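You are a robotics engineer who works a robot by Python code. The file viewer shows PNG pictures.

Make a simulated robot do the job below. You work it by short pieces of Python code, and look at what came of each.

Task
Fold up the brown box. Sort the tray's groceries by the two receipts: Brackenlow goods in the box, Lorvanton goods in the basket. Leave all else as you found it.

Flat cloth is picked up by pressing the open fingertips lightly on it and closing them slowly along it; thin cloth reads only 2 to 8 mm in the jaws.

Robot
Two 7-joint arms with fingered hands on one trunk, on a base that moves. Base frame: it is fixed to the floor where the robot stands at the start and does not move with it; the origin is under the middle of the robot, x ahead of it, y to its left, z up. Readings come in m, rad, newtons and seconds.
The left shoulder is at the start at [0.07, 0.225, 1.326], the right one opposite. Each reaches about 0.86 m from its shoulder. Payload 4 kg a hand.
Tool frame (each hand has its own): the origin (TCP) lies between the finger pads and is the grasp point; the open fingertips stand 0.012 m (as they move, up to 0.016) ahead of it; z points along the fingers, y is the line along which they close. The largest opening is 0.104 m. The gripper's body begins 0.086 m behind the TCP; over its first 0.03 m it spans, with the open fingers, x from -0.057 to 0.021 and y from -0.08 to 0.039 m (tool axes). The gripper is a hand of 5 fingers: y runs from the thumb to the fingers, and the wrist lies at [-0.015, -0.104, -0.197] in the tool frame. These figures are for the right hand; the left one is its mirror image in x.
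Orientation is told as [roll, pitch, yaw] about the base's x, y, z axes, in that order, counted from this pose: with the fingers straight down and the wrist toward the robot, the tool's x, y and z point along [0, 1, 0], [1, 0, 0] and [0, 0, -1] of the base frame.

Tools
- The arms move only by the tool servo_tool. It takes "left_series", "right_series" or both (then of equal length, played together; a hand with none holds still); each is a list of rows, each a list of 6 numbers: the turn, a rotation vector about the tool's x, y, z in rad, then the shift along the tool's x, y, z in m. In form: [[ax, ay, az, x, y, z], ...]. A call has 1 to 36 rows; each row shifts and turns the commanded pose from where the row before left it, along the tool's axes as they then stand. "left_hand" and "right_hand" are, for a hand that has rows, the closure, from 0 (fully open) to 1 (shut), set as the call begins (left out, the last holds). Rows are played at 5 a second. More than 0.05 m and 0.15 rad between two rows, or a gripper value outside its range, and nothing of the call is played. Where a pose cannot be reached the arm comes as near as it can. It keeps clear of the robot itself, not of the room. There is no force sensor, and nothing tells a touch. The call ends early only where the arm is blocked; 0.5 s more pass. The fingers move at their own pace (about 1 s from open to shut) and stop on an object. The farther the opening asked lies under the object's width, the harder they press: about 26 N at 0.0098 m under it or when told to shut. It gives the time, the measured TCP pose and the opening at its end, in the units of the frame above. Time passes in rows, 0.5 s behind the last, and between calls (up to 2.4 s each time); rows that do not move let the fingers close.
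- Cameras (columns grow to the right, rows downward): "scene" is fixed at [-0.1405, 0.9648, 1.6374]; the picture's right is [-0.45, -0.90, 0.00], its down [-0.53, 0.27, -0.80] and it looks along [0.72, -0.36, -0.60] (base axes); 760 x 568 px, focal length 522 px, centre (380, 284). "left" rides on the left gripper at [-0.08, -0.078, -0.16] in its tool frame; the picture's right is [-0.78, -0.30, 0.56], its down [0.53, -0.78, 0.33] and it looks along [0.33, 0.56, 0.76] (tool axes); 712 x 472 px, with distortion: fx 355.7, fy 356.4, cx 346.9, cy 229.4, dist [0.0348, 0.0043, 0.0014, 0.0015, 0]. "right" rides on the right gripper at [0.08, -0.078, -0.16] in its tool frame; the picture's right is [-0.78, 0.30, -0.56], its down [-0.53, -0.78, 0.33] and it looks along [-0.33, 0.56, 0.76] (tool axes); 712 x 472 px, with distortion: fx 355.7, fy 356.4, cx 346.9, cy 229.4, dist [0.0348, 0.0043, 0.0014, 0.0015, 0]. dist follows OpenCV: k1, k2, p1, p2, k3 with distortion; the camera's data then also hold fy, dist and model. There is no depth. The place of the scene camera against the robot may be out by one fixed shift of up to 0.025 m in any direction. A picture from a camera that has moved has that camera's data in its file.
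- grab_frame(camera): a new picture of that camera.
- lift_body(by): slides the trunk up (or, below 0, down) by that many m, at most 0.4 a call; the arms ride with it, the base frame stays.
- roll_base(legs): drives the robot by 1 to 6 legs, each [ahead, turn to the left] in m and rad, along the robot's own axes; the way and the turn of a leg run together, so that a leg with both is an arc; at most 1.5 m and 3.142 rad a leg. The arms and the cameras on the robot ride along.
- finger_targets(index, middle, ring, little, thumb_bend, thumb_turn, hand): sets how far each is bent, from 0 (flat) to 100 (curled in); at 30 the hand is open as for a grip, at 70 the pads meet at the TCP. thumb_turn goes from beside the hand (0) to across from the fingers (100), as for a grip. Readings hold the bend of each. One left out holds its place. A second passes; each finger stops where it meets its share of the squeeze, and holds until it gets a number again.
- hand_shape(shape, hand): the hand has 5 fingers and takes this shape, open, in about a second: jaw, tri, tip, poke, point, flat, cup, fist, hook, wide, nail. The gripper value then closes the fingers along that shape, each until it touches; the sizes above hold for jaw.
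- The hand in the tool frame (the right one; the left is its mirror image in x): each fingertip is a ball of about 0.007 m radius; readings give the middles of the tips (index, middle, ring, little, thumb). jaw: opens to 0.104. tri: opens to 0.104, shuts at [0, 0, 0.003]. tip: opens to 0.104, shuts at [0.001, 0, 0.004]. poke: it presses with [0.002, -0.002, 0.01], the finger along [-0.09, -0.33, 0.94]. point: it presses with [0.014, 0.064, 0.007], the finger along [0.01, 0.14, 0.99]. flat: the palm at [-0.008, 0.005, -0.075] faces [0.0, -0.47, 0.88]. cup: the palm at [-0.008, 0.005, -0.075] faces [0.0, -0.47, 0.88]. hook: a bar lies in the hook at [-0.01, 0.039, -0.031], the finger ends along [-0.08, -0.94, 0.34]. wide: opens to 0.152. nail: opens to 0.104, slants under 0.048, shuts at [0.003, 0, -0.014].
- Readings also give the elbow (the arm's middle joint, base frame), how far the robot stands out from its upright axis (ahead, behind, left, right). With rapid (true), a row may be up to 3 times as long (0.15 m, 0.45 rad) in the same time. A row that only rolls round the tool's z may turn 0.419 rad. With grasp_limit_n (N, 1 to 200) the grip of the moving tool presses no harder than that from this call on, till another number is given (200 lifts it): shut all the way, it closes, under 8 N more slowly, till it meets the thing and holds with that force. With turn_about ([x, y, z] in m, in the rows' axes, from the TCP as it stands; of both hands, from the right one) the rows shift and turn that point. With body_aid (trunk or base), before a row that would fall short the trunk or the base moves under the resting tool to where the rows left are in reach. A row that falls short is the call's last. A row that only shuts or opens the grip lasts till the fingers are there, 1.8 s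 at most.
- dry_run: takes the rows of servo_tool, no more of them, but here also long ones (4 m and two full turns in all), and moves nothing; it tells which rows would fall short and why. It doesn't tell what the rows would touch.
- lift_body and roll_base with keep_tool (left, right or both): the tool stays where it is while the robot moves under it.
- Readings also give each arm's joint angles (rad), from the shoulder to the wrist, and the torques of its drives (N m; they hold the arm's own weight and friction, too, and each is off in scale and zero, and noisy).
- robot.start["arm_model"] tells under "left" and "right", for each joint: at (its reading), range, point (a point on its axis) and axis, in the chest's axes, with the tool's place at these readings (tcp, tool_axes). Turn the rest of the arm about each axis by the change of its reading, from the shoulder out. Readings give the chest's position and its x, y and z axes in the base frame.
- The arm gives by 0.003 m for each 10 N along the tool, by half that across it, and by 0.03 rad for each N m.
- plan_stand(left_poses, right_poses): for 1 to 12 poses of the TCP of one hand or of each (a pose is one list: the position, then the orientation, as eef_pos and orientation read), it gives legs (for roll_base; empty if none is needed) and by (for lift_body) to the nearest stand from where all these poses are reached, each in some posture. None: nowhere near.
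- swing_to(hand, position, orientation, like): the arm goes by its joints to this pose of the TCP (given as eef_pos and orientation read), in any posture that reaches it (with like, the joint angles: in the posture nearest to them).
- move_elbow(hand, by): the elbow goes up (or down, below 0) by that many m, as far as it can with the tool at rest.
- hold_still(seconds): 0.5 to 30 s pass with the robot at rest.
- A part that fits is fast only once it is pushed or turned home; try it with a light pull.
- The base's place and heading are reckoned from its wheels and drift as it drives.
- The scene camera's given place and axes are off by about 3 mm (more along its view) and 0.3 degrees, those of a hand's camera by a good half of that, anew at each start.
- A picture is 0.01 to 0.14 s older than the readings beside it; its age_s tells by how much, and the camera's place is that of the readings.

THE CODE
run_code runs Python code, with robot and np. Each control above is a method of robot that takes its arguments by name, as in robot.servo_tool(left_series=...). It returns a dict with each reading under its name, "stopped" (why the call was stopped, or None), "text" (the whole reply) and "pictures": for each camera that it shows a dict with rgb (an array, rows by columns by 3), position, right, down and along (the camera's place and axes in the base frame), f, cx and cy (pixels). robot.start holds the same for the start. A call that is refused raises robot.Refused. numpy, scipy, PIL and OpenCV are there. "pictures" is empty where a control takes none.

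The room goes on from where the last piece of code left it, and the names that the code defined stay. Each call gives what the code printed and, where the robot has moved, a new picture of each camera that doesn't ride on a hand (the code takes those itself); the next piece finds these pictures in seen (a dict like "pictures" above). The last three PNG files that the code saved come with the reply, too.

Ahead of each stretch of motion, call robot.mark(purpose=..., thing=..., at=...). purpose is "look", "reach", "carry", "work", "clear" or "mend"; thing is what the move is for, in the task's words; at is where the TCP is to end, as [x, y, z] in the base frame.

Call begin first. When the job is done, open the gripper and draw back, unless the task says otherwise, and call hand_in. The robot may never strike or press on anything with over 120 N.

Request:
begin()

```text
The code runs in /workdir/runs/start0.
t: 0.0
left_eef_pos: [0.3923, 0.4837, 1.0485]
left_orientation: [0.0, 0.002, -0.001]
left_opening: 0.1036
left_shape: jaw
left_bend: [30.0, 30.0, 30.0, 30.0, 30.0, 97.0]
left_fingertips: [[-0.0061, 0.0576, 0.0022], [0.0112, 0.0594, 0.0048], [0.0274, 0.0597, -0.0001], [0.0429, 0.0568, -0.0184], [0.0002, -0.0589, 0.0018]]
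left_joint angles: [-0.405, 0.84, 0.688, 2.082, 1.03, -1.351, -0.005]
left_joint torques: [4.2, 15.22, 8.14, 4.31, -0.04, 1.14, 0.08]
left_elbow: [-0.0016, 0.4782, 1.1245]
right_eef_pos: [0.3738, 0.0057, 1.0408]
right_orientation: [0.0, 0.002, -0.002]
right_opening: 0.1037
right_shape: jaw
right_bend: [30.0, 30.0, 30.0, 30.0, 30.0, 97.0]
right_fingertips: [[0.0065, 0.0584, 0.0033], [-0.0116, 0.0588, 0.0045], [-0.0276, 0.0584, -0.0001], [-0.0428, 0.0572, -0.0187], [0.0, -0.0592, 0.002]]
right_joint angles: [0.178, -0.11, -0.84, 2.274, -0.452, -1.981, 0.569]
right_joint torques: [6.73, -5.72, 0.34, 5.35, -0.46, 0.69, -0.04]
right_elbow: [0.1423, -0.1752, 1.0043]
trunk travel left (down, up): [-0.821, 0.119]
robot x, y, heading: [0.0006, -0.0009, 0.002]
stands out: [0.468, 0.27, 0.558, 0.308]
chest position: [-0.0004, 0.0009, 1.3263]
chest axes: [[1.0, 0.0, -0.0001], [0.0, 1.0, -0.0002], [0.0001, 0.0002, 1.0]]
at 0 s; pictures: scene
```

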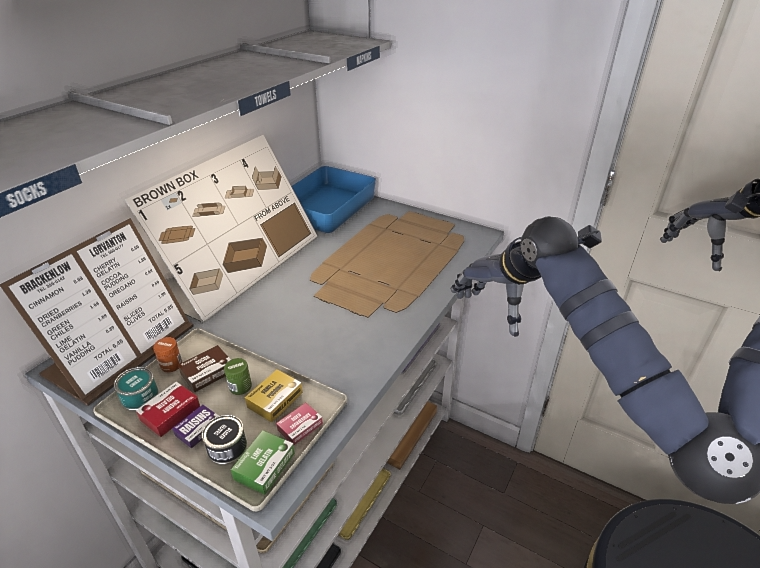

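```python
from PIL import Image
import cv2, json
print(robot.start.keys())
print(robot.start["arm_model"])
s=robot.start['pictures']['scene']
print({k:v for k,v in s.items() if k!='rgb'})
def save(img,name): Image.fromarray(img).save(name)
def crop(p,x0,y0,x1,y1,sc,name):
    im=Image.fromarray(p['rgb'] if isinstance(p,dict) else p).crop((x0,y0,x1,y1)).resize((int((x1-x0)*sc),int((y1-y0)*sc)),Image.LANCZOS); im.save(name)
crop(s,110,120,330,330,5,'a.png')
L=robot.grab_frame(camera='left'); R=robot.grab_frame(camera='right')
print(L.keys())
save(L['pictures']['left']['rgb'],'l.png');save(R['pictures']['right']['rgb'],'r.png')
```

```text
dict_keys(['stopped', 'text', 't', 'left_eef_pos', 'left_orientation', 'left_opening', 'left_shape', 'left_bend', 'left_fingertips', 'left_joint angles', 'left_joint torques', 'left_elbow', 'right_eef_pos', 'right_orientation', 'right_opening', 'right_shape', 'right_bend', 'right_fingertips', 'right_joint angles', 'right_joint torques', 'right_elbow', 'trunk travel left (down, up)', 'robot x, y, heading', 'stands out', 'chest position', 'chest axes', 'pictures', 'arm_model'])
{'left': {'at': [-0.40527, 0.84038, 0.68749, 2.082, 1.03044, -1.35123, -0.00489], 'range': [[-1.15192, 2.96706], [-0.40143, 2.56563], [-2.56563, 2.56563], [0.03491, 2.51327], [-2.86234, 2.86234], [-2.00713, 2.00713], [-3.00197, 3.00197]], 'point': [[0.0699, 0.1547, 0.0001], [0.0699, 0.2247, 0.0001], [0.0438, 0.2985, -0.0606], [0.001, 0.479, -0.1996], [0.0955, 0.4966, -0.168], [0.2875, 0.4976, -0.0809], [0.3206, 0.4976, -0.1248]], 'axis': [[0.0, -1.0, -0.0002], [0.9191, 0.0001, -0.3941], [0.263, -0.745, 0.613], [0.3564, -0.5155, -0.7793], [-0.9106, -0.0048, -0.4132], [0.0038, -1.0, 0.0031], [-0.6017, 0.0002, 0.7987]], 'slides': [False, False, False, False, False, False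, False], 'tcp': [0.3919, 0.4826, -0.2782], 'tool_axes': [[0.0001, 1.0, -0.0001], [1.0, -0.0001, -0.0001], [-0.0001, -0.0001, -1.0]]}, 'right': {'at': [0.1782, -0.10943, -0.8402, 2.27347, -0.45221, -1.98182, 0.56968], 'range': [[-1.15192, 2.96706], [-0.40143, 2.56563], [-2.56563, 2.56563], [0.03491, 2.51327], [-2.86234, 2.86234], [-2.00713, 2.00713], [-3.00197, 3.00197]], 'point': [[0.0699, -0.1553, 0.0], [0.0699, -0.2253, 0.0], [0.0873, -0.2145, -0.0968], [0.1409, -0.1744, -0.3188], [0.1892, -0.1141, -0.2534], [0.2685, -0.0099, -0.0882], [0.3016, -0.0099, -0.1322]], 'axis': [[0.0, -1.0, -0.0002], [-0.9841, 0.0, -0.1774], [0.1764, 0.1094, -0.9782], [0.7459, -0.6633, 0.0603], [0.3762, 0.4943, 0.7837], [0.4307, -0.8422, 0.3244], [0.6018, 0.0001, -0.7987]], 'slides': [False, False, False, False, False, False, False], 'tcp': [0.3729, 0.0051, -0.2855], 'tool_axes': [[0.0, 1.0, 0.0001], [1.0, 0.0, 0.0], [0.0, 0.0001, -1.0]]}}
{'position': array([-0.1405,  0.9648,  1.6374]), 'right': array([-0.4454, -0.8953,  0.    ]), 'down': array([-0.5336,  0.2655, -0.803 ]), 'along': array([ 0.7189, -0.3577, -0.596 ]), 'f': 521.9, 'cx': 380.0, 'cy': 284.0, 'age_s': 0.035}
dict_keys(['stopped', 'text', 'taken', 'pictures'])
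at 0 s; pictures: a.png, l.png, r.png
```

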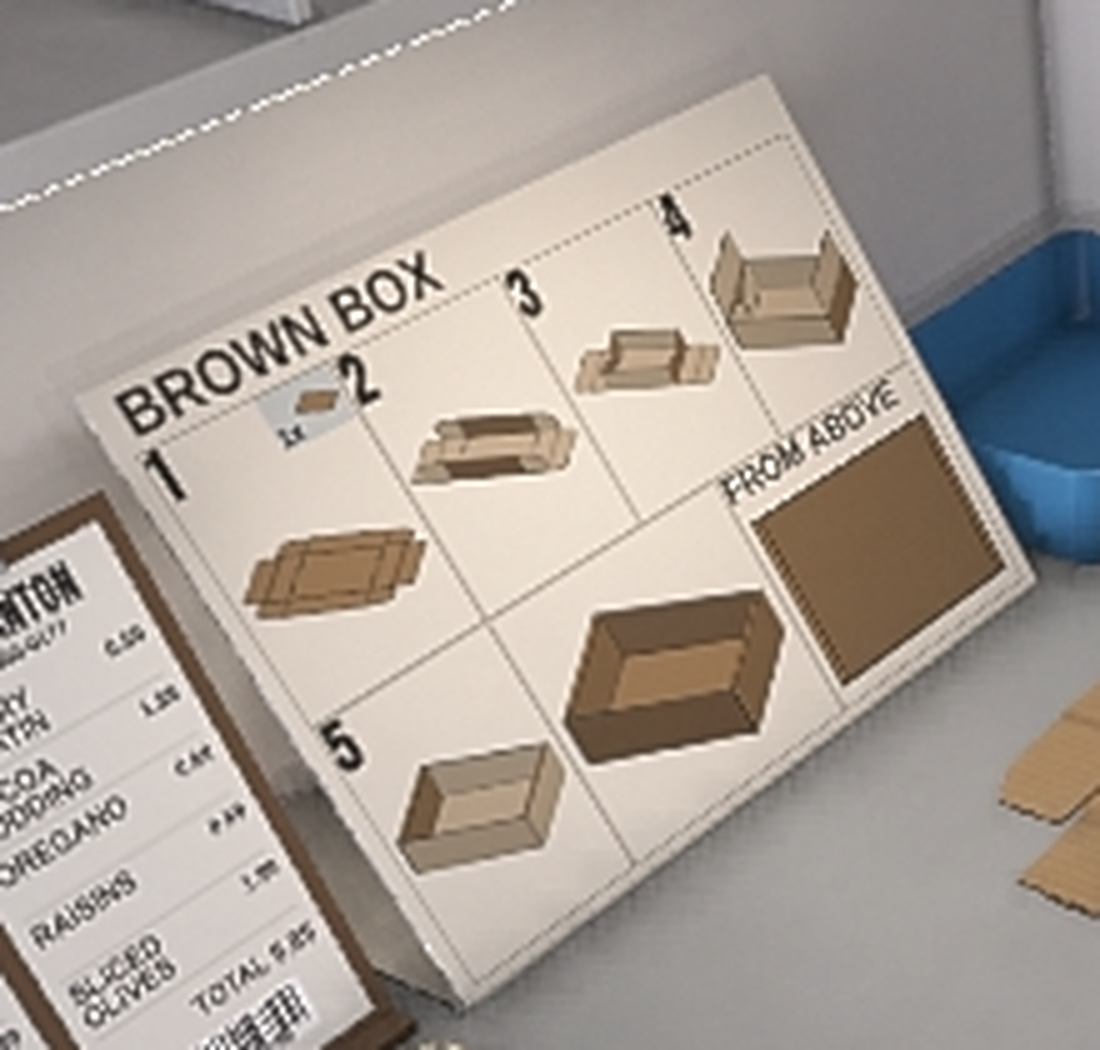

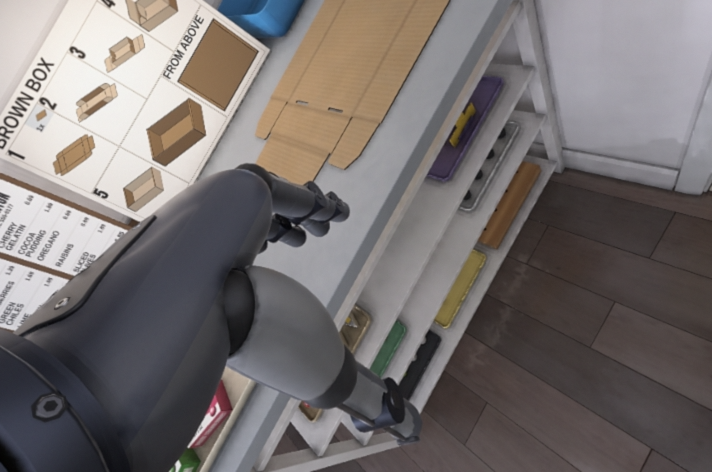

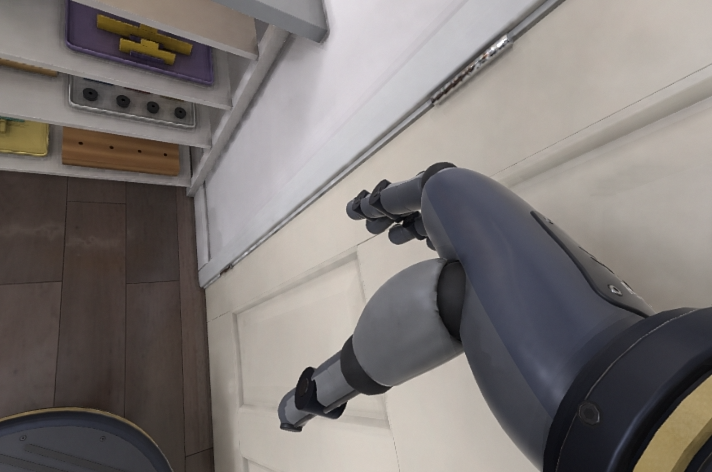

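```python
crop(s,290,190,480,330,6,'a.png')
crop(s,0,210,200,410,5,'b.png')
crop(s,90,320,350,520,4.5,'c.png')
l=L['pictures']['left']; r=R['pictures']['right']
print({k:v for k,v in l.items() if k!='rgb'})
print({k:v for k,v in r.items() if k!='rgb'})
```

```text
{'position': array([0.315 , 0.4022, 1.2073]), 'right': array([-0.2957, -0.777 , -0.5557]), 'down': array([-0.7778,  0.5336, -0.3322]), 'along': array([ 0.5547,  0.334 , -0.7621]), 'f': 355.7, 'cx': 346.9, 'cy': 229.4, 'fy': 356.4, 'dist': array([0.0348, 0.0043, 0.0014, 0.0015, 0.    ]), 'model': 'radial', 'age_s': 0.02}
{'position': array([0.2955, 0.0867, 1.2009]), 'right': array([ 0.2955, -0.776 ,  0.5573]), 'down': array([-0.7774, -0.5344, -0.3319]), 'along': array([ 0.5553, -0.3352, -0.7611]), 'f': 355.7, 'cx': 346.9, 'cy': 229.4, 'fy': 356.4, 'dist': array([0.0348, 0.0043, 0.0014, 0.0015, 0.    ]), 'model': 'radial', 'age_s': 0.033}
at 0 s; pictures: a.png, b.png, c.png
```

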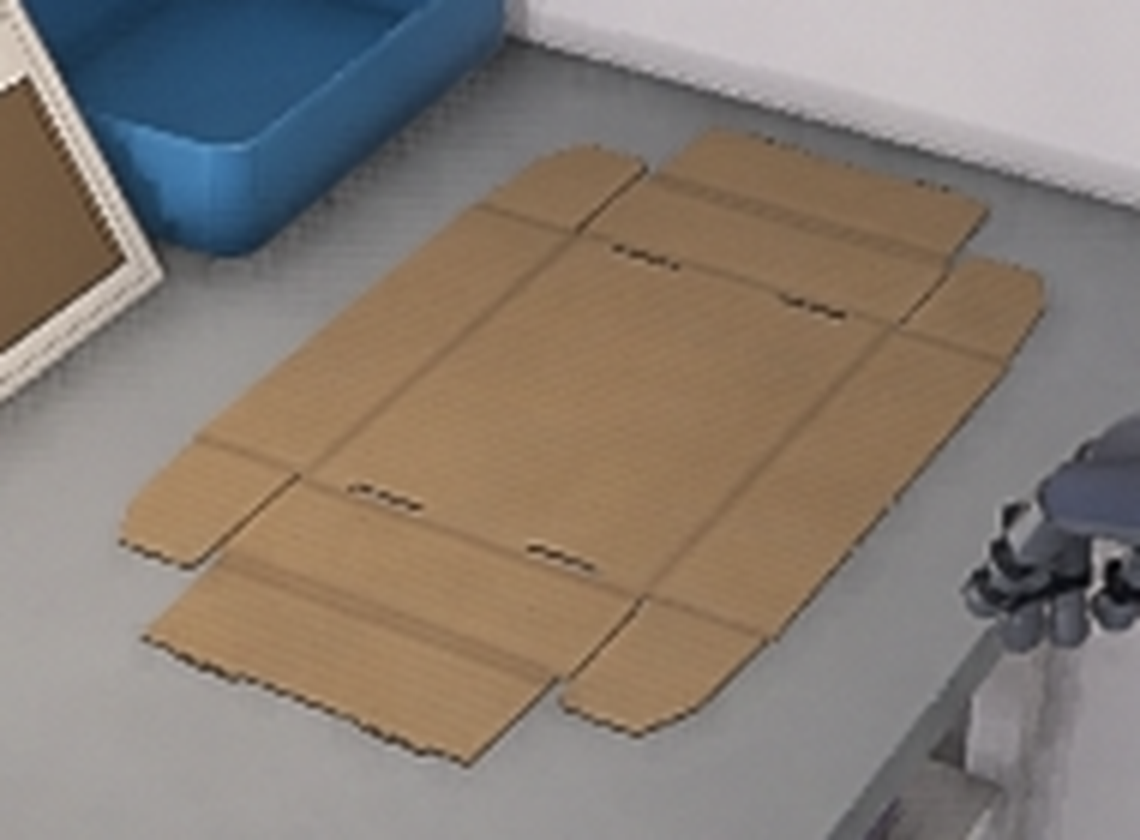

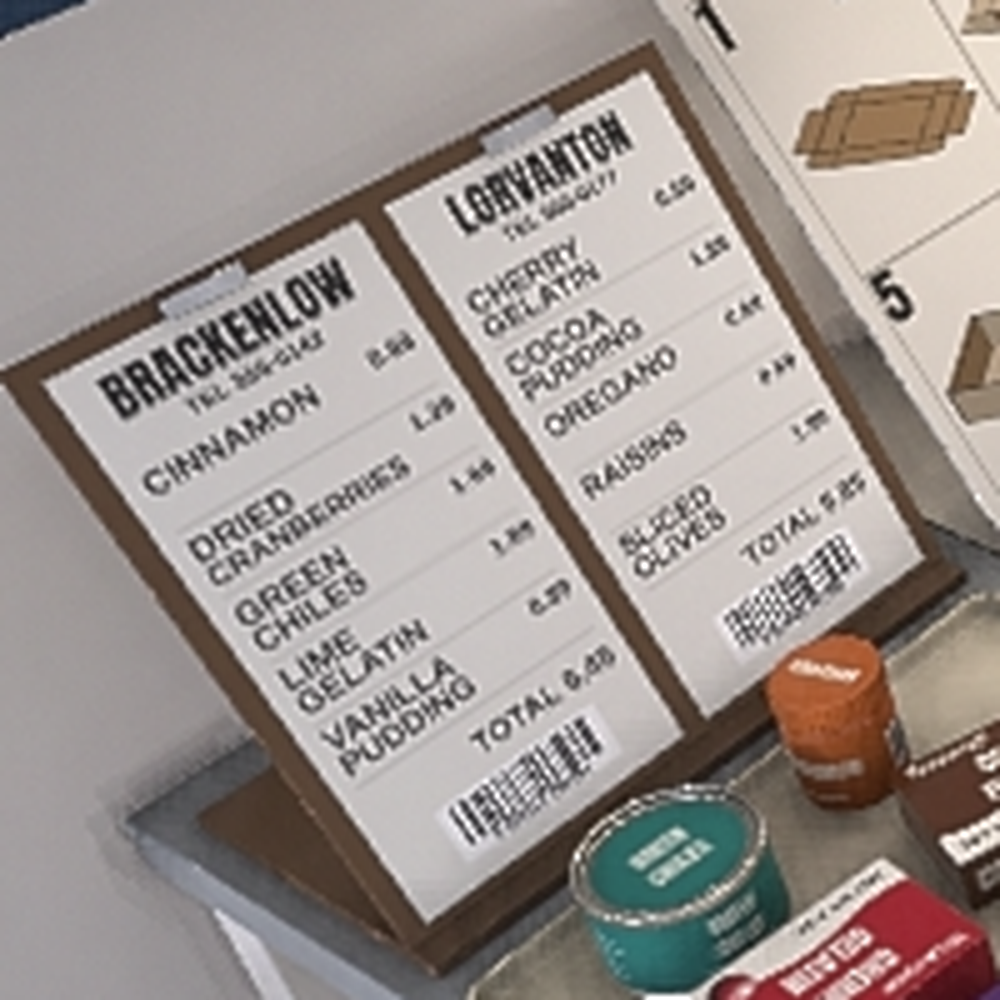

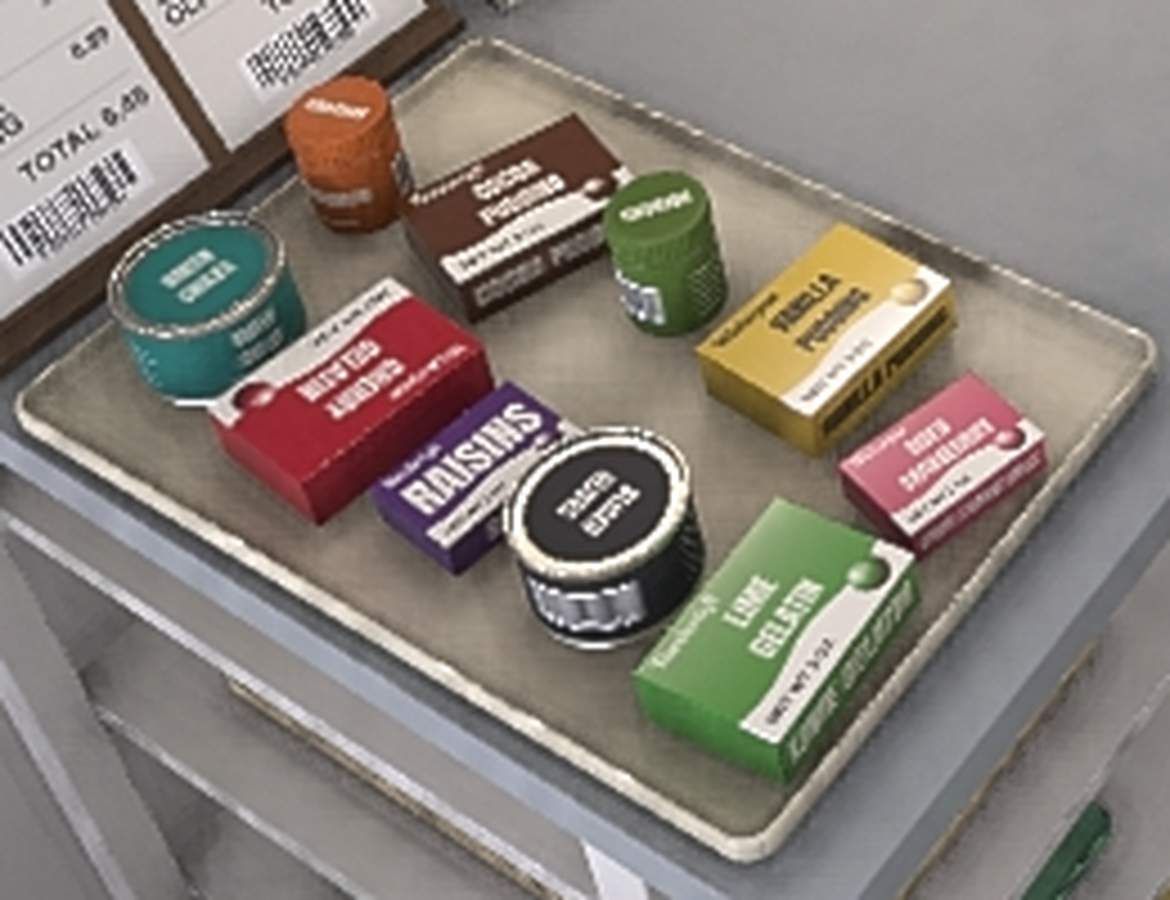

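```python
from scipy.spatial.transform import Rotation as Rot
def ray(p,u,v):
    if 'dist' in p and p.get('dist') is not None:
        K=np.array([[p['f'],0,p['cx']],[0,p.get('fy',p['f']),p['cy']],[0,0,1]])
        x,y=cv2.undistortPoints(np.array([[[u,v]]],float),K,np.array(p['dist'],float))[0,0]
    else:
        x=(u-p['cx'])/p['f']; y=(v-p['cy'])/p['f']
    d=np.array(p['along'])+x*np.array(p['right'])+y*np.array(p['down'])
    return np.array(p['position'],float),d/np.linalg.norm(d)
def onz(p,u,v,z):
    o,d=ray(p,u,v); return o+d*(z-o[2])/d[2]
def proj(p,P):
    P=np.atleast_2d(np.array(P,float))-np.array(p['position'])
    X=np.stack([P@p['right'],P@p['down'],P@p['along']],1)
    x=X[:,0]/X[:,2]; y=X[:,1]/X[:,2]
    if 'dist' in p and p.get('dist') is not None:
        k1,k2,p1,p2,k3=p['dist']; r2=x*x+y*y; c=1+k1*r2+k2*r2**2+k3*r2**3
        x,y=x*c+2*p1*x*y+p2*(r2+2*x*x), y*c+p1*(r2+2*y*y)+2*p2*x*y
    return np.stack([p['cx']+p['f']*x,p['cy']+p.get('fy',p['f'])*y],1)
def tri(*obs):
    A=np.zeros((3,3));b=np.zeros(3);rs=[]
    for p,u,v in obs:
        o,d=ray(p,u,v);M=np.eye(3)-np.outer(d,d);A+=M;b+=M@o;rs.append((o,M))
    X=np.linalg.solve(A,b)
    return X,[float(np.linalg.norm(M@(X-o))) for o,M in rs]
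np.set_printoptions(precision=4,suppress=True,linewidth=160)
crop(l,230,0,470,200,5,'a.png')
crop(l,0,0,290,230,4,'b.png')
```

```text
at 0 s; pictures: a.png, b.png
```

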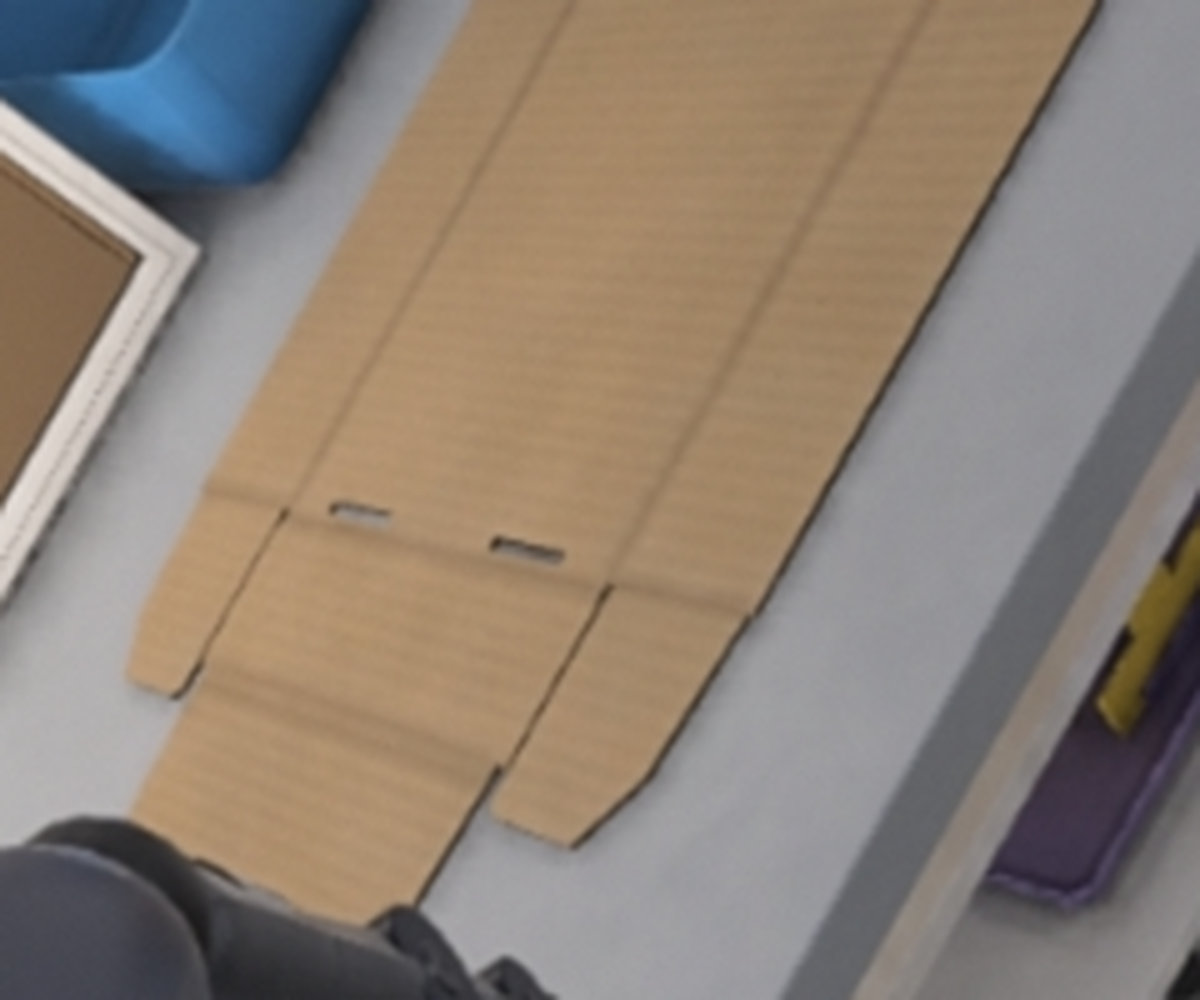

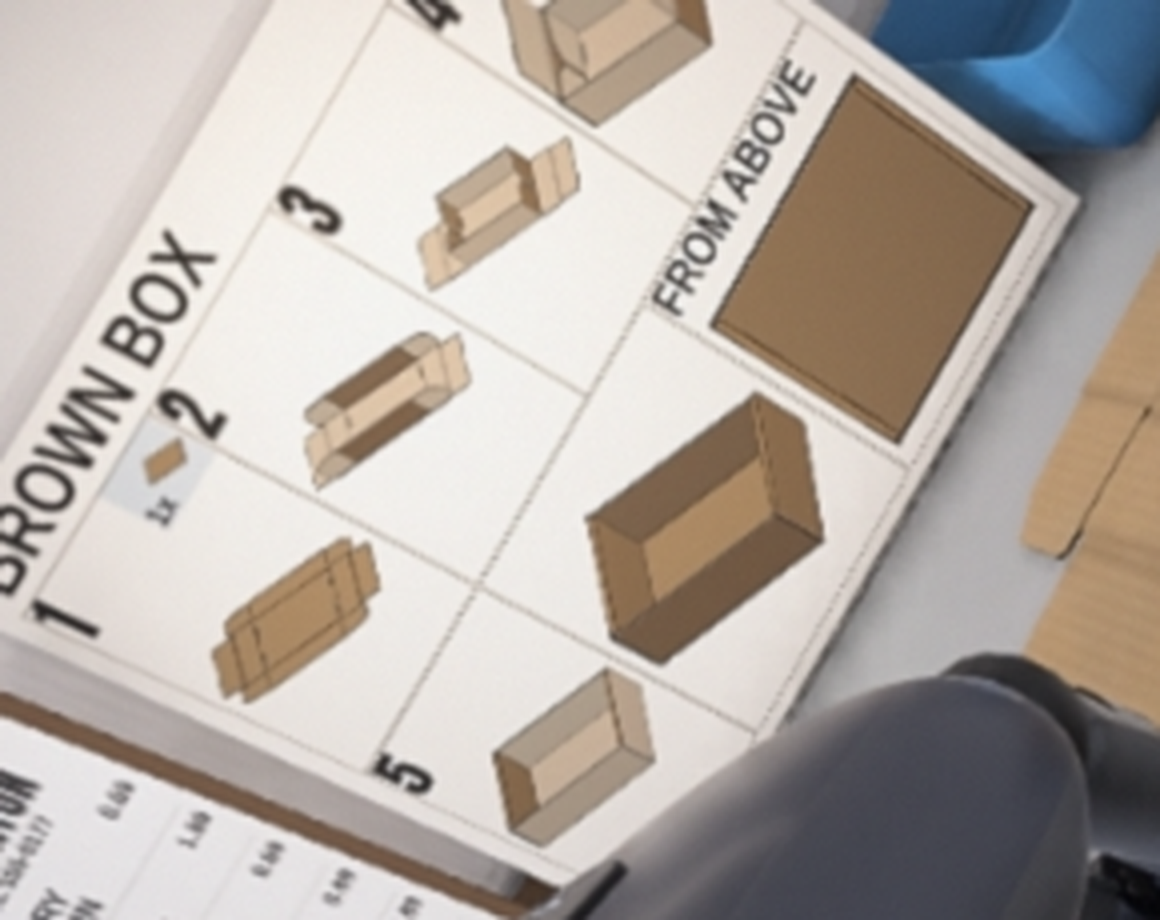

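```python
def cs(x,y): return (290+x/6-0.5,190+y/6-0.5)
def cl(x,y): return (230+x/5-0.5,y/5-0.5)
pairs={'slotfar':((386,497),(360,512)),'slotnear':((561,559),(528,550)),'cornerfar':((299,477),(287,511)),'cornernear':((641,599),(610,587)),
'earnear_out':((772,640),(752,616)),'earnear_tip':((641,736),(575,848)),'earnear_tip2':((561,706),(493,815)),'earfar_tip':((190,568),(177,697)),'earfar_tip2':((120,541),(127,677)),'earfar_out':((197,437),(205,487)),'card':((163,277),(200,249))}
for k,(a,b) in pairs.items():
    print(k,*tri((s,*cs(*a)),(l,*cl(*b))))
```

```text
slotfar [0.8439 0.5471 0.8701] [0.009406509359829783, 0.009406509359830135]
slotnear [0.7719 0.5003 0.8697] [0.009755606238682792, 0.00975560623868298]
cornerfar [0.8757 0.5735 0.8686] [0.009383641848932655, 0.009383641848932723]
cornernear [0.7341 0.4829 0.8696] [0.009375986393069772, 0.00937598639306977]
earnear_out [0.6826 0.4514 0.8742] [0.0091250706275769, 0.00912507062757693]
earnear_tip [0.6555 0.5237 0.8726] [0.008863314903659566, 0.008863314903659762]
earnear_tip2 [0.6862 0.5426 0.8717] [0.008679479802088788, 0.008679479802088897]
earfar_tip [0.8351 0.6383 0.8693] [0.009188974834613919, 0.009188974834614056]
earfar_tip2 [0.8657 0.6574 0.8689] [0.009386143746171678, 0.009386143746171426]
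earfar_out [0.9223 0.6019 0.8693] [0.009425435371999944, 0.00942543537200012]
card [1.0499 0.5696 0.8712] [0.009673405783308978, 0.009673405783309314]
at 0 s; pictures: none, as the robot has not moved
```

```python
R0=np.array([[0,1,0],[1,0,0],[0,0,-1.]]).T
def ori2R(o): return Rot.from_euler('xyz',o).as_matrix()@R0
def R2ori(R): return Rot.from_matrix(R@R0.T).as_euler('xyz')
def tips(st,h):
    R=ori2R(st[h+'_orientation']); return np.array(st[h+'_eef_pos'])+np.array(st[h+'_fingertips'])@R.T
st=robot.start
from PIL import ImageDraw
def cropmark(p,x0,y0,x1,y1,sc,name,pts=None,col='red',lines=None):
    im=Image.fromarray(p['rgb']).crop((x0,y0,x1,y1)).resize((int((x1-x0)*sc),int((y1-y0)*sc)),Image.LANCZOS)
    d=ImageDraw.Draw(im)
    if pts is not None:
        for i,(u,v) in enumerate(proj(p,pts)):
            a=(u+.5-x0)*sc;b=(v+.5-y0)*sc
            d.ellipse((a-3,b-3,a+3,b+3),outline=col); d.text((a+4,b+2),str(i),fill=col)
    if lines is not None:
        for ln in lines:
            q=proj(p,ln); d.line([((u+.5-x0)*sc,(v+.5-y0)*sc) for u,v in q],fill='cyan')
    im.save(name)
cropmark(s,440,230,560,350,8,'a.png',tips(st,'left'))
cropmark(s,650,175,760,285,8,'b.png',tips(st,'right'))
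cropmark(l,230,140,450,460,3,'c.png',tips(st,'left'))
```

```text
at 0 s; pictures: a.png, b.png, c.png
```

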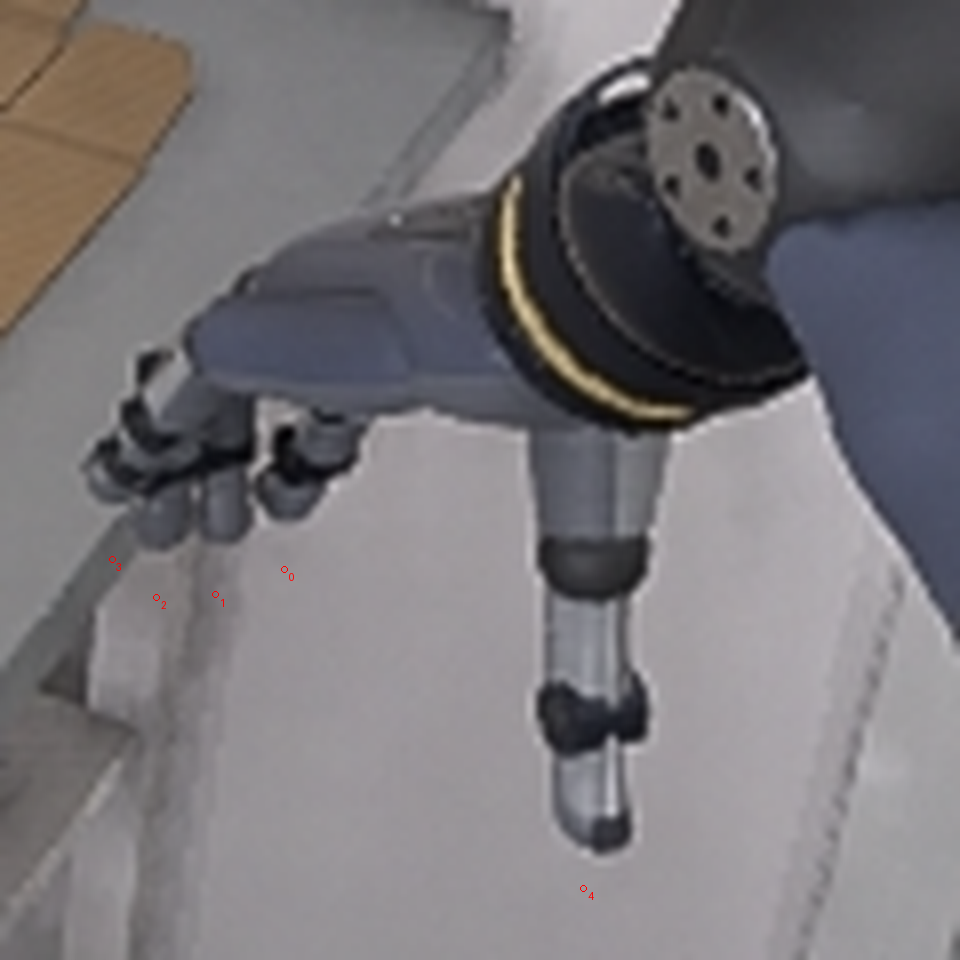

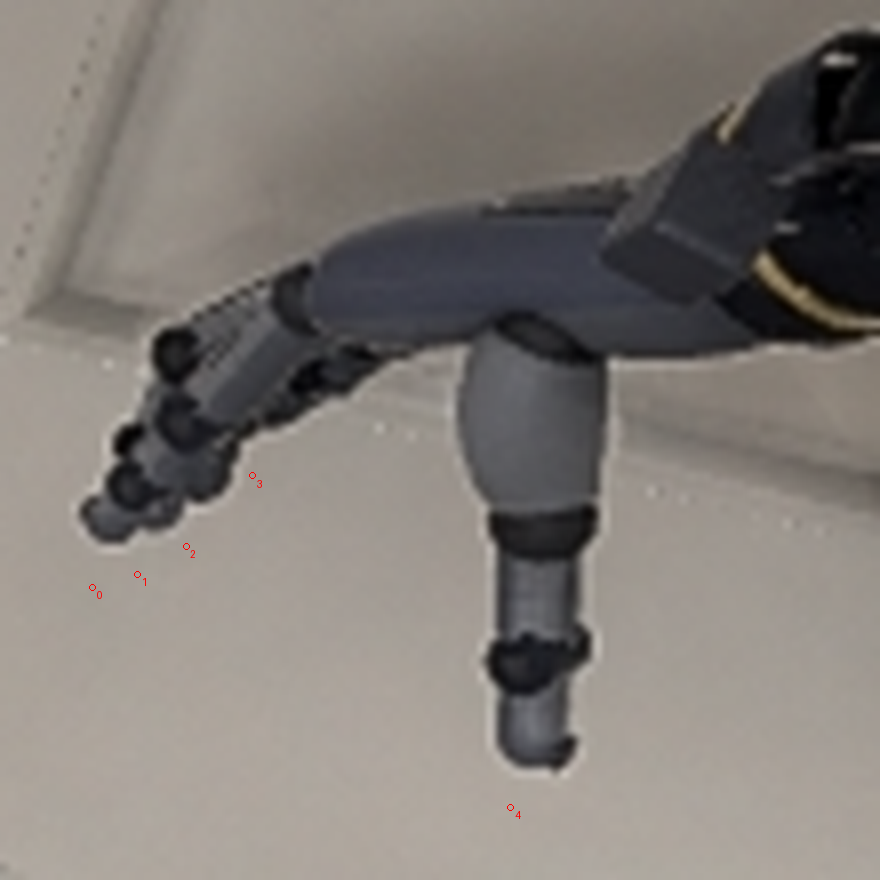

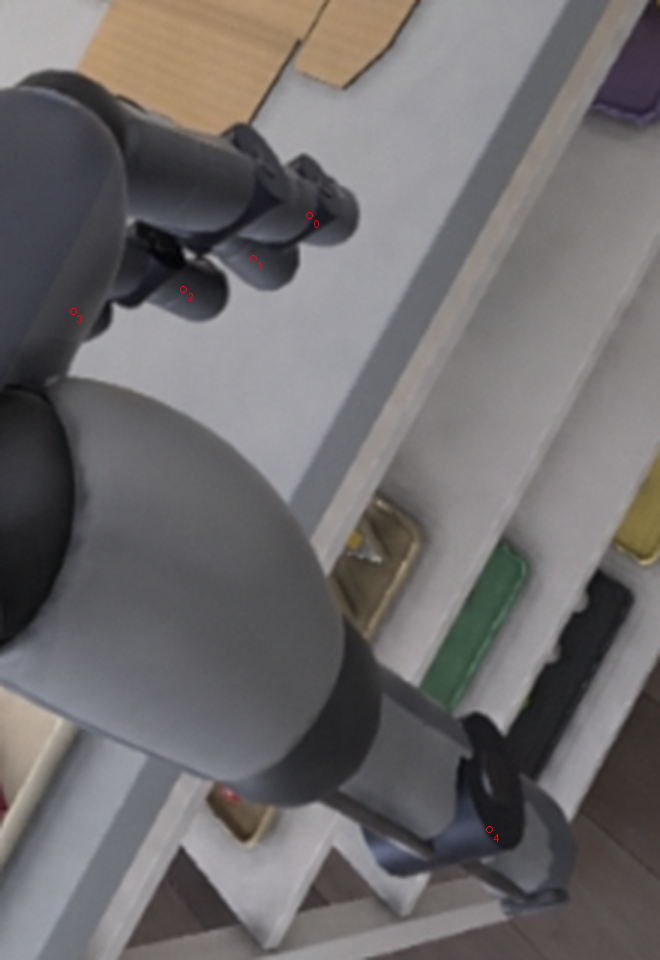

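```python
from scipy.optimize import least_squares
def ca(x,y): return (440+x/8-.5,230+y/8-.5)
def cb(x,y): return (650+x/8-.5,175+y/8-.5)
tl=tips(st,'left');tr=tips(st,'right')
known=[(tl[0],ca(287,493)),(tl[1],ca(225,516)),(tl[2],ca(160,523)),(tl[3],ca(112,476)),(tl[4],ca(596,818)),(tr[0],cb(109,519)),(tr[1],cb(155,505)),(tr[2],cb(205,477)),(tr[4],cb(537,742))]
def adj(p,x):
    q=dict(p);q['position']=np.array(p['position'])+x[:3];Rr=Rot.from_rotvec(x[3:6]).as_matrix()
    for k in('right','down','along'): q[k]=Rr@np.array(p[k])
    return q
def res(x):
    q=adj(s,x[:6]); ql=adj(l,x[6:12]); out=[]
    for P,uv in known: out+=list((proj(q,P)[0]-uv)/0.8)
    zs=[]
    for k,(a,b) in pairs.items():
        X,e=tri((q,*cs(*a)),(ql,*cl(*b)))
        out+=list((proj(q,X)[0]-cs(*a))/0.4)+list((proj(ql,X)[0]-cl(*b))/0.4)
        if k!='card': zs.append(X[2])
    out+=list((np.array(zs)-np.mean(zs))/0.002)
    out+=list(x[:3]/0.015)+list(x[3:6]/0.004)+list(x[6:9]/0.0015)+list(x[9:12]/0.003)
    return np.array(out)
sol=least_squares(res,np.zeros(12)); print(sol.x, np.sqrt(np.mean(sol.fun**2)))
J=sol.jac; print(np.sqrt(np.diag(np.linalg.inv(J.T@J))))
XS=sol.x[:6]; S=adj(s,XS); ql=adj(l,sol.x[6:])
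for k,(a,b) in pairs.items():
    print(k,*tri((S,*cs(*a)),(ql,*cl(*b))))
```

```text
[-0.0001  0.0001 -0.0194 -0.0004  0.0023 -0.0004  0.0013  0.0008  0.0003 -0.0006  0.0003  0.001 ] 0.3957616846004798
[0.004  0.0019 0.0038 0.0026 0.0029 0.0026 0.0012 0.0014 0.0013 0.0028 0.0023 0.0027]
slotfar [0.8384 0.5491 0.8632] [0.00013799719762974932, 0.00013799719762991599]
slotnear [0.7691 0.5024 0.8611] [0.00040654232345027657, 0.0004065423234503719]
cornerfar [0.8692 0.5753 0.8623] [0.00021145580203287334, 0.00021145580203318104]
cornernear [0.7328 0.4849 0.8598] [0.0001909590105122504, 0.0001909590105123152]
earnear_out [0.6837 0.4529 0.8623] [0.0002218807651055416, 0.00022188076510572805]
earnear_tip [0.6554 0.5259 0.8615] [0.00019087481956682448, 0.00019087481956684438]
earnear_tip2 [0.6851 0.5449 0.8618] [0.00020011951353055108, 0.0002001195135304787]
earfar_tip [0.8293 0.6398 0.8626] [0.00024528893028269303, 0.00024528893028273103]
earfar_tip2 [0.8591 0.6587 0.8626] [0.00011174167786833351, 0.00011174167786853078]
earfar_out [0.9142 0.6034 0.8636] [0.0002395148573553066, 0.00023951485735544496]
card [1.0378 0.5714 0.8669] [0.00017156071159376852, 0.0001715607115937988]
at 0 s; pictures: none, as the robot has not moved
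```

```python
ZB=0.862
P={k:onz(S,*cs(*v),ZB) for k,v in dict(A=(299,477),B=(641,599),C=(901,324),D=(581,229),e1=(143,638),e2=(469,765),e3=(990,210),e4=(716,130),o1=(197,437),o2=(772,640),o3=(1010,362),o4=(478,204)).items()}
for k,v in P.items(): print(k,v)
cen=(P['A']+P['B']+P['C']+P['D'])/4
d1=(P['A']-P['B']+P['D']-P['C'])/2; d2=(P['A']-P['D']+P['B']-P['C'])/2
print(cen,np.linalg.norm(d1),np.degrees(np.arctan2(d1[1],d1[0])),np.linalg.norm(d2),np.degrees(np.arctan2(d2[1],d2[0])))
tab=[onz(S,u,v,0.859) for u,v in [(25,374),(271,531),(503,231),(378,196)]]
print(np.array(tab))
def topview(p,origin,ang,ur,vr,z,res=0.001,name=None,grid=0.05):
    # u = ahead (up in picture), v = left (left in picture)
    eu=np.array([np.cos(ang),np.sin(ang),0]);ev=np.array([-np.sin(ang),np.cos(ang),0])
    us=np.arange(ur[1],ur[0],-res);vs=np.arange(vr[1],vr[0],-res)
    V,U=np.meshgrid(vs,us)
    W=np.array([origin[0],origin[1],z])+U[...,None]*eu+V[...,None]*ev
    q=proj(p,W.reshape(-1,3)).reshape(*U.shape,2).astype(np.float32)
    img=cv2.remap(p['rgb'],q[...,0],q[...,1],cv2.INTER_CUBIC)
    im=Image.fromarray(img);d=ImageDraw.Draw(im,'RGBA')
    if grid:
        for u in np.arange(np.ceil(ur[0]/grid)*grid,ur[1],grid):
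            y=(ur[1]-u)/res;d.line([(0,y),(im.width,y)],fill=(0,255,255,70));d.text((2,y),'%.2f'%u,fill=(255,255,0,255))
        for v in np.arange(np.ceil(vr[0]/grid)*grid,vr[1],grid):
            x=(vr[1]-v)/res;d.line([(x,0),(x,im.height)],fill=(0,255,255,70));d.text((x,2),'%.2f'%v,fill=(255,255,0,255))
    if name: im.save(name)
    return im
ang=np.arctan2(d1[1],d1[0])
topview(S,cen,ang,(-0.3,0.5),(-0.45,0.95),ZB,0.001,'a.png')
```

```text
A [0.8692 0.5753 0.862 ]
B [0.7306 0.4862 0.862 ]
C [0.8595 0.2852 0.862 ]
D [0.9983 0.3764 0.862 ]
e1 [0.7949 0.6729 0.862 ]
e2 [0.6688 0.5914 0.862 ]
e3 [0.9275 0.1934 0.862 ]
e4 [1.0543 0.2725 0.862 ]
o1 [0.916  0.6028 0.862 ]
o2 [0.6843 0.4526 0.862 ]
o3 [0.8112 0.2585 0.862 ]
o4 [1.041 0.41  0.862]
[0.8644 0.4308 0.862 ] 0.16544747032477683 33.03410355602691 0.23797663516596307 122.83542545061368
[[0.8156 1.2703 0.859 ]
 [0.292  0.9294 0.859 ]
 [0.8405 0.0876 0.859 ]
 [1.1881 0.309  0.859 ]]
at 0 s; pictures: a.png
```

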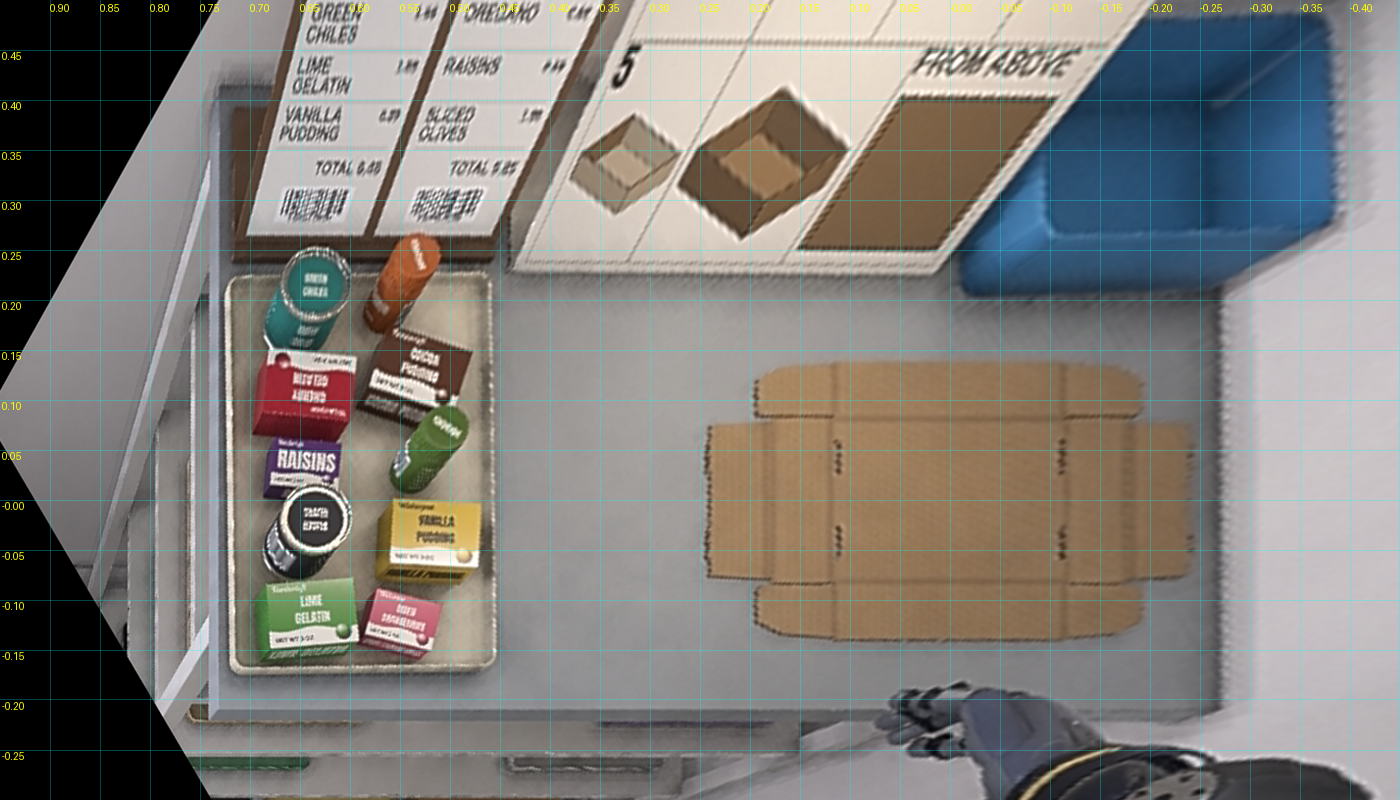

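```python
ANG=np.radians(32.9); O=np.array([cen[0],cen[1],0])
EU=np.array([np.cos(ANG),np.sin(ANG),0]);EV=np.array([-np.sin(ANG),np.cos(ANG),0]);EZ=np.array([0,0,1.])
RT=np.stack([EU,EV,EZ],1)
def T2B(p): return O+np.array(p,float)@RT.T
def B2T(p): return (np.array(p,float)-O)@RT
def onplane(p,u,v,axis,val):
    o,d=ray(p,u,v);o=B2T(o);d=d@RT; return o+d*(val-o[axis])/d[axis]
print('robot',B2T([0,0,0]))
for nm,uv in dict(skirt1=(452,421),skirt2=(517,448),frame=(530,451),door=(600,483),door2=(640,498)).items(): print(nm,B2T(onz(S,*uv,0)))
for nm,uv in dict(skirt1=(197,185),frame=(203,287),leg=(190,193),door=(213,440)).items(): print('r',nm,B2T(onz(r,*uv,0)))
for vv in(-0.275,-0.3,-0.33): print('shelf corner',onplane(S,392,42,1,vv),onplane(S,310,27,1,vv), 'wallcorner',onplane(S,318,160,1,vv))
crop(s,230,0,420,130,5,'a.png')
crop(s,360,170,660,500,3,'b.png')
print(B2T(onz(l,560,172,0)),B2T(onz(l,680,192,0)))
```

```text
robot [-0.9598  0.1078  0.    ]
skirt1 [-0.1353 -0.2592  0.    ]
skirt2 [-0.39   -0.2685  0.    ]
frame [-0.4348 -0.2802  0.    ]
door [-0.6817 -0.2771  0.    ]
door2 [-0.8091 -0.288   0.    ]
r skirt1 [-0.0676 -0.281   0.    ]
r frame [-0.4302 -0.2811  0.    ]
r leg [-0.1007 -0.2566  0.    ]
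r door [-0.8699 -0.2879  0.    ]
shelf corner [ 0.1612 -0.275   1.3134] [ 0.4234 -0.275   1.3237] wallcorner [ 0.4297 -0.275   0.9307]
shelf corner [ 0.1752 -0.3     1.3074] [ 0.4426 -0.3     1.318 ] wallcorner [ 0.449  -0.3     0.9171]
shelf corner [ 0.1921 -0.33    1.3002] [ 0.4657 -0.33    1.311 ] wallcorner [ 0.4723 -0.33    0.9009]
[-0.1163 -0.2489 -0.    ] [-0.4  -0.27  0.  ]
at 0 s; pictures: a.png, b.png
```

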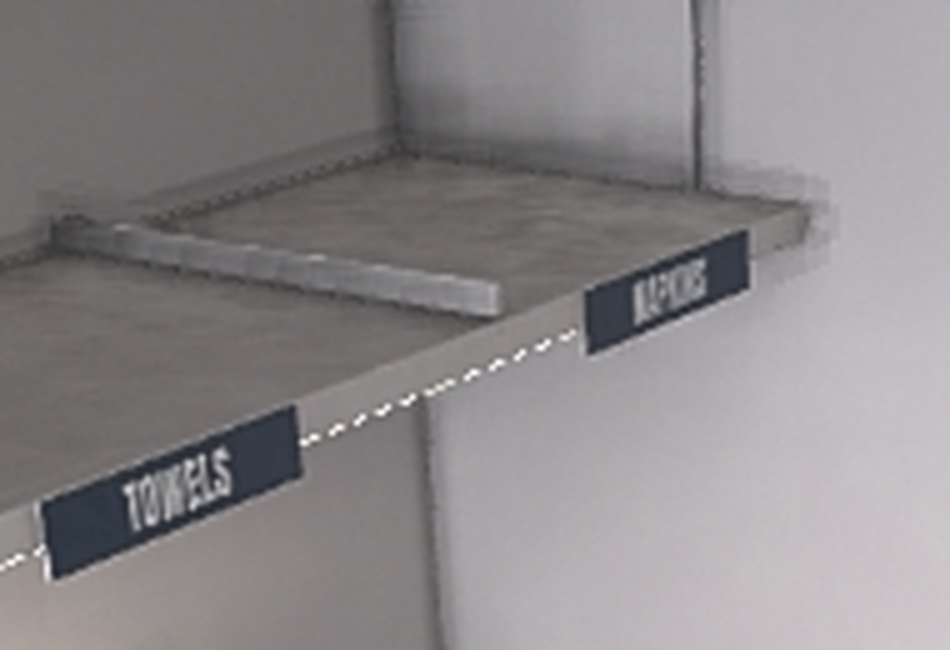

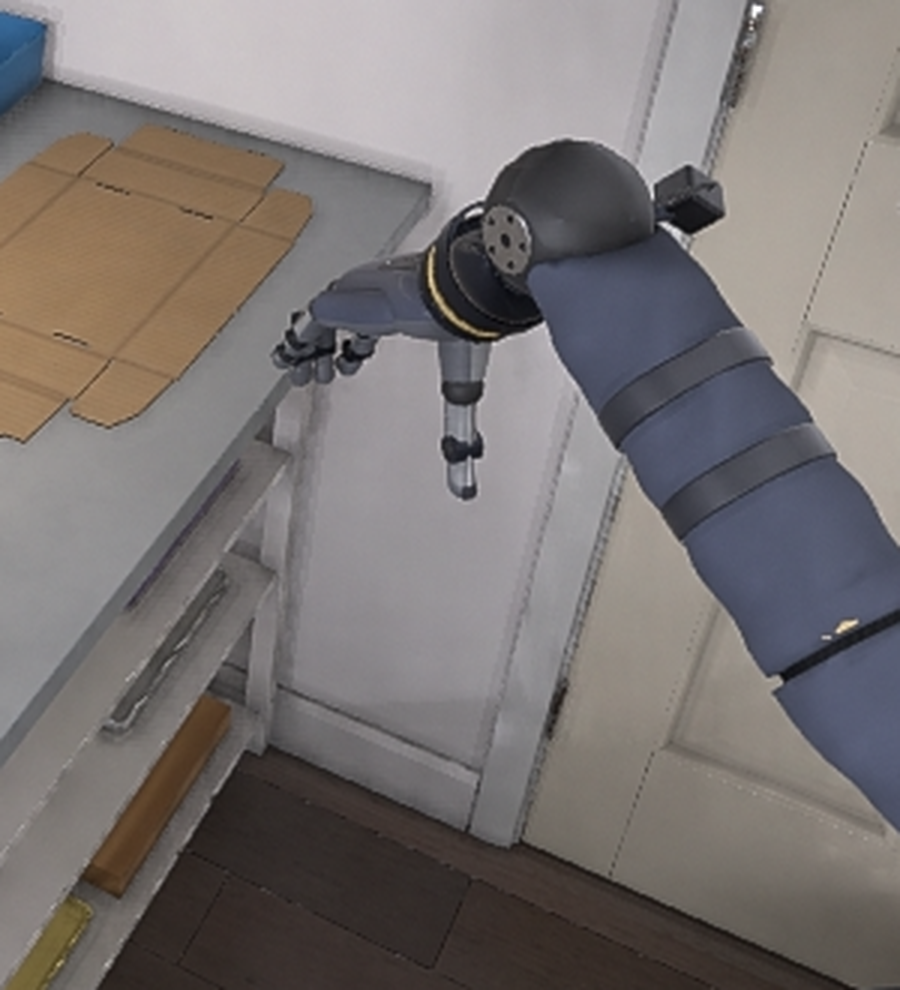

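```python
AM=robot.start['arm_model']
def fk(h,q):
    m=AM[h];R=np.eye(3);t=np.zeros(3);pts=[];axs=[]
    for i in range(7):
        a=np.array(m['axis'][i]);a=a/np.linalg.norm(a);p=np.array(m['point'][i])
        pts.append(R@p+t);axs.append(R@a)
        Ri=Rot.from_rotvec(a*(q[i]-m['at'][i])).as_matrix()
        t=R@(p-Ri@p)+t;R=R@Ri
    return R@np.array(m['tcp'])+t,R@np.array(m['tool_axes']).T,np.array(pts),np.array(axs)
def ik(h,p,R,q0,it=200,qn=None):
    q=np.array(q0,float);rg=np.array(AM[h]['range'])
    for k in range(it):
        pp,RR,pts,axs=fk(h,q)
        e=np.r_[p-pp,0.3*Rot.from_matrix(R@RR.T).as_rotvec()]
        if np.linalg.norm(e)<2e-4: break
        J=np.vstack([np.cross(axs,pp-pts).T,0.3*axs.T])
        dq=J.T@np.linalg.solve(J@J.T+1e-4*np.eye(6),e)
        n=np.abs(dq).max()
        if n>0.2:dq*=0.2/n
        q=np.clip(q+dq,rg[:,0]+0.02,rg[:,1]-0.02)
    return q,np.linalg.norm(e)
def Rz(a): return Rot.from_euler('z',a).as_matrix()
def Ry(a): return Rot.from_euler('y',a).as_matrix()
def Rx(a): return Rot.from_euler('x',a).as_matrix()
D=np.radians
def HR(yaw=0,pitch=0,roll=0):
    # table-frame tool rotation; pitch>0 : fingers point forward (wrist low); roll about hand's forward axis
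    return Rz(D(yaw))@Ry(-D(pitch))@Rx(D(roll))@R0
def test(h,pT,RTt,stand,zc,q0=None):
    u0,v0,hd=stand;Rb=Rz(D(hd))
    p=Rb.T@(np.array(pT)-[u0,v0,zc]);R=Rb.T@RTt
    q,e=ik(h,p,R,q0 if q0 is not None else AM[h]['at'])
    pts=fk(h,q)[2]@Rb.T+[u0,v0,zc]
    return q,e,pts[3],pts[5]
for zc in(1.326,1.25):
  for nm,h,p,Rr in [('Nscoop','right',(-0.12,-0.02,0.89),HR(0,25)),('Fscoop','right',(0.12,0,0.88),HR(0,-20)),('hold','left',(0,0.09,0.875),HR(-70,0)),('Lscoop','left',(0,0.225,0.88),HR(-90,20))]:
    print(zc,nm,*test(h,p,Rr,(-0.54,0.16,0),zc))
d=robot.dry_run(right_series=[[0,0,0,0,0.05,0]]);print(d)
```

```text
1.326 Nscoop [-0.2996  0.5571 -0.5375  2.1197 -0.6053 -0.8234  1.0793] 6.73449403755129e-05 [-0.5379 -0.231   1.0481] [-0.298  -0.035   1.0247]
1.326 Fscoop [ 0.8122  0.0115 -0.2504  0.8008  0.137  -1.3033  0.1772] 8.286525276430864e-05 [-0.2172 -0.0641  1.1131] [ 0.0893 -0.015   1.1011]
1.326 hold [ 0.6431  0.0638 -0.8192  1.2076  0.8283 -1.0751 -0.5755] 4.596146646442784e-05 [-0.2611  0.3912  1.07  ] [-0.0217  0.1932  1.0723]
1.326 Lscoop [ 0.575   0.2975 -0.5318  1.0875  1.5005 -1.2841 -1.4637] 1.077911768099521e-05 [-0.2824  0.4718  1.0682] [0.0149 0.3906 1.0297]
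1.25 Nscoop [-0.2614  0.5904 -0.4963  2.347  -0.4274 -1.0209  0.9084] 5.948141289154993e-05 [-0.5253 -0.241   0.9755] [-0.298  -0.035   1.0247]
1.25 Fscoop [ 0.8367  0.008  -0.2029  0.9982  0.1107 -1.5284  0.1661] 2.639946246627696e-06 [-0.212  -0.0639  1.0435] [ 0.0894 -0.015   1.1011]
1.25 hold [ 0.7244  0.1041 -0.8231  1.381   0.8531 -1.2279 -0.4327] 1.0468553572803225e-05 [-0.2414  0.4044  1.0122] [-0.0217  0.1932  1.0723]
1.25 Lscoop [ 0.6129  0.3691 -0.5356  1.3057  1.5158 -1.3347 -1.2467] 1.521081189758306e-05 [-0.2769  0.4943  1.0052] [0.0149 0.3906 1.0297]
{'stopped': None, 'text': 'every row is in reach\nright fingertips at the last pose, as now bent (base frame): [[0.481, 0.011, 1.038], [0.482, -0.006, 1.037], [0.482, -0.023, 1.041], [0.48, -0.038, 1.06], [0.364, 0.005, 1.039]]', 'every row is in reach': '', 'right fingertips at the last pose, as now bent (base frame)': [[0.481, 0.011, 1.038], [0.482, -0.006, 1.037], [0.482, -0.023, 1.041], [0.48, -0.038, 1.06], [0.364, 0.005, 1.039]], 'pictures': {}}
at 0 s; pictures: scene
```

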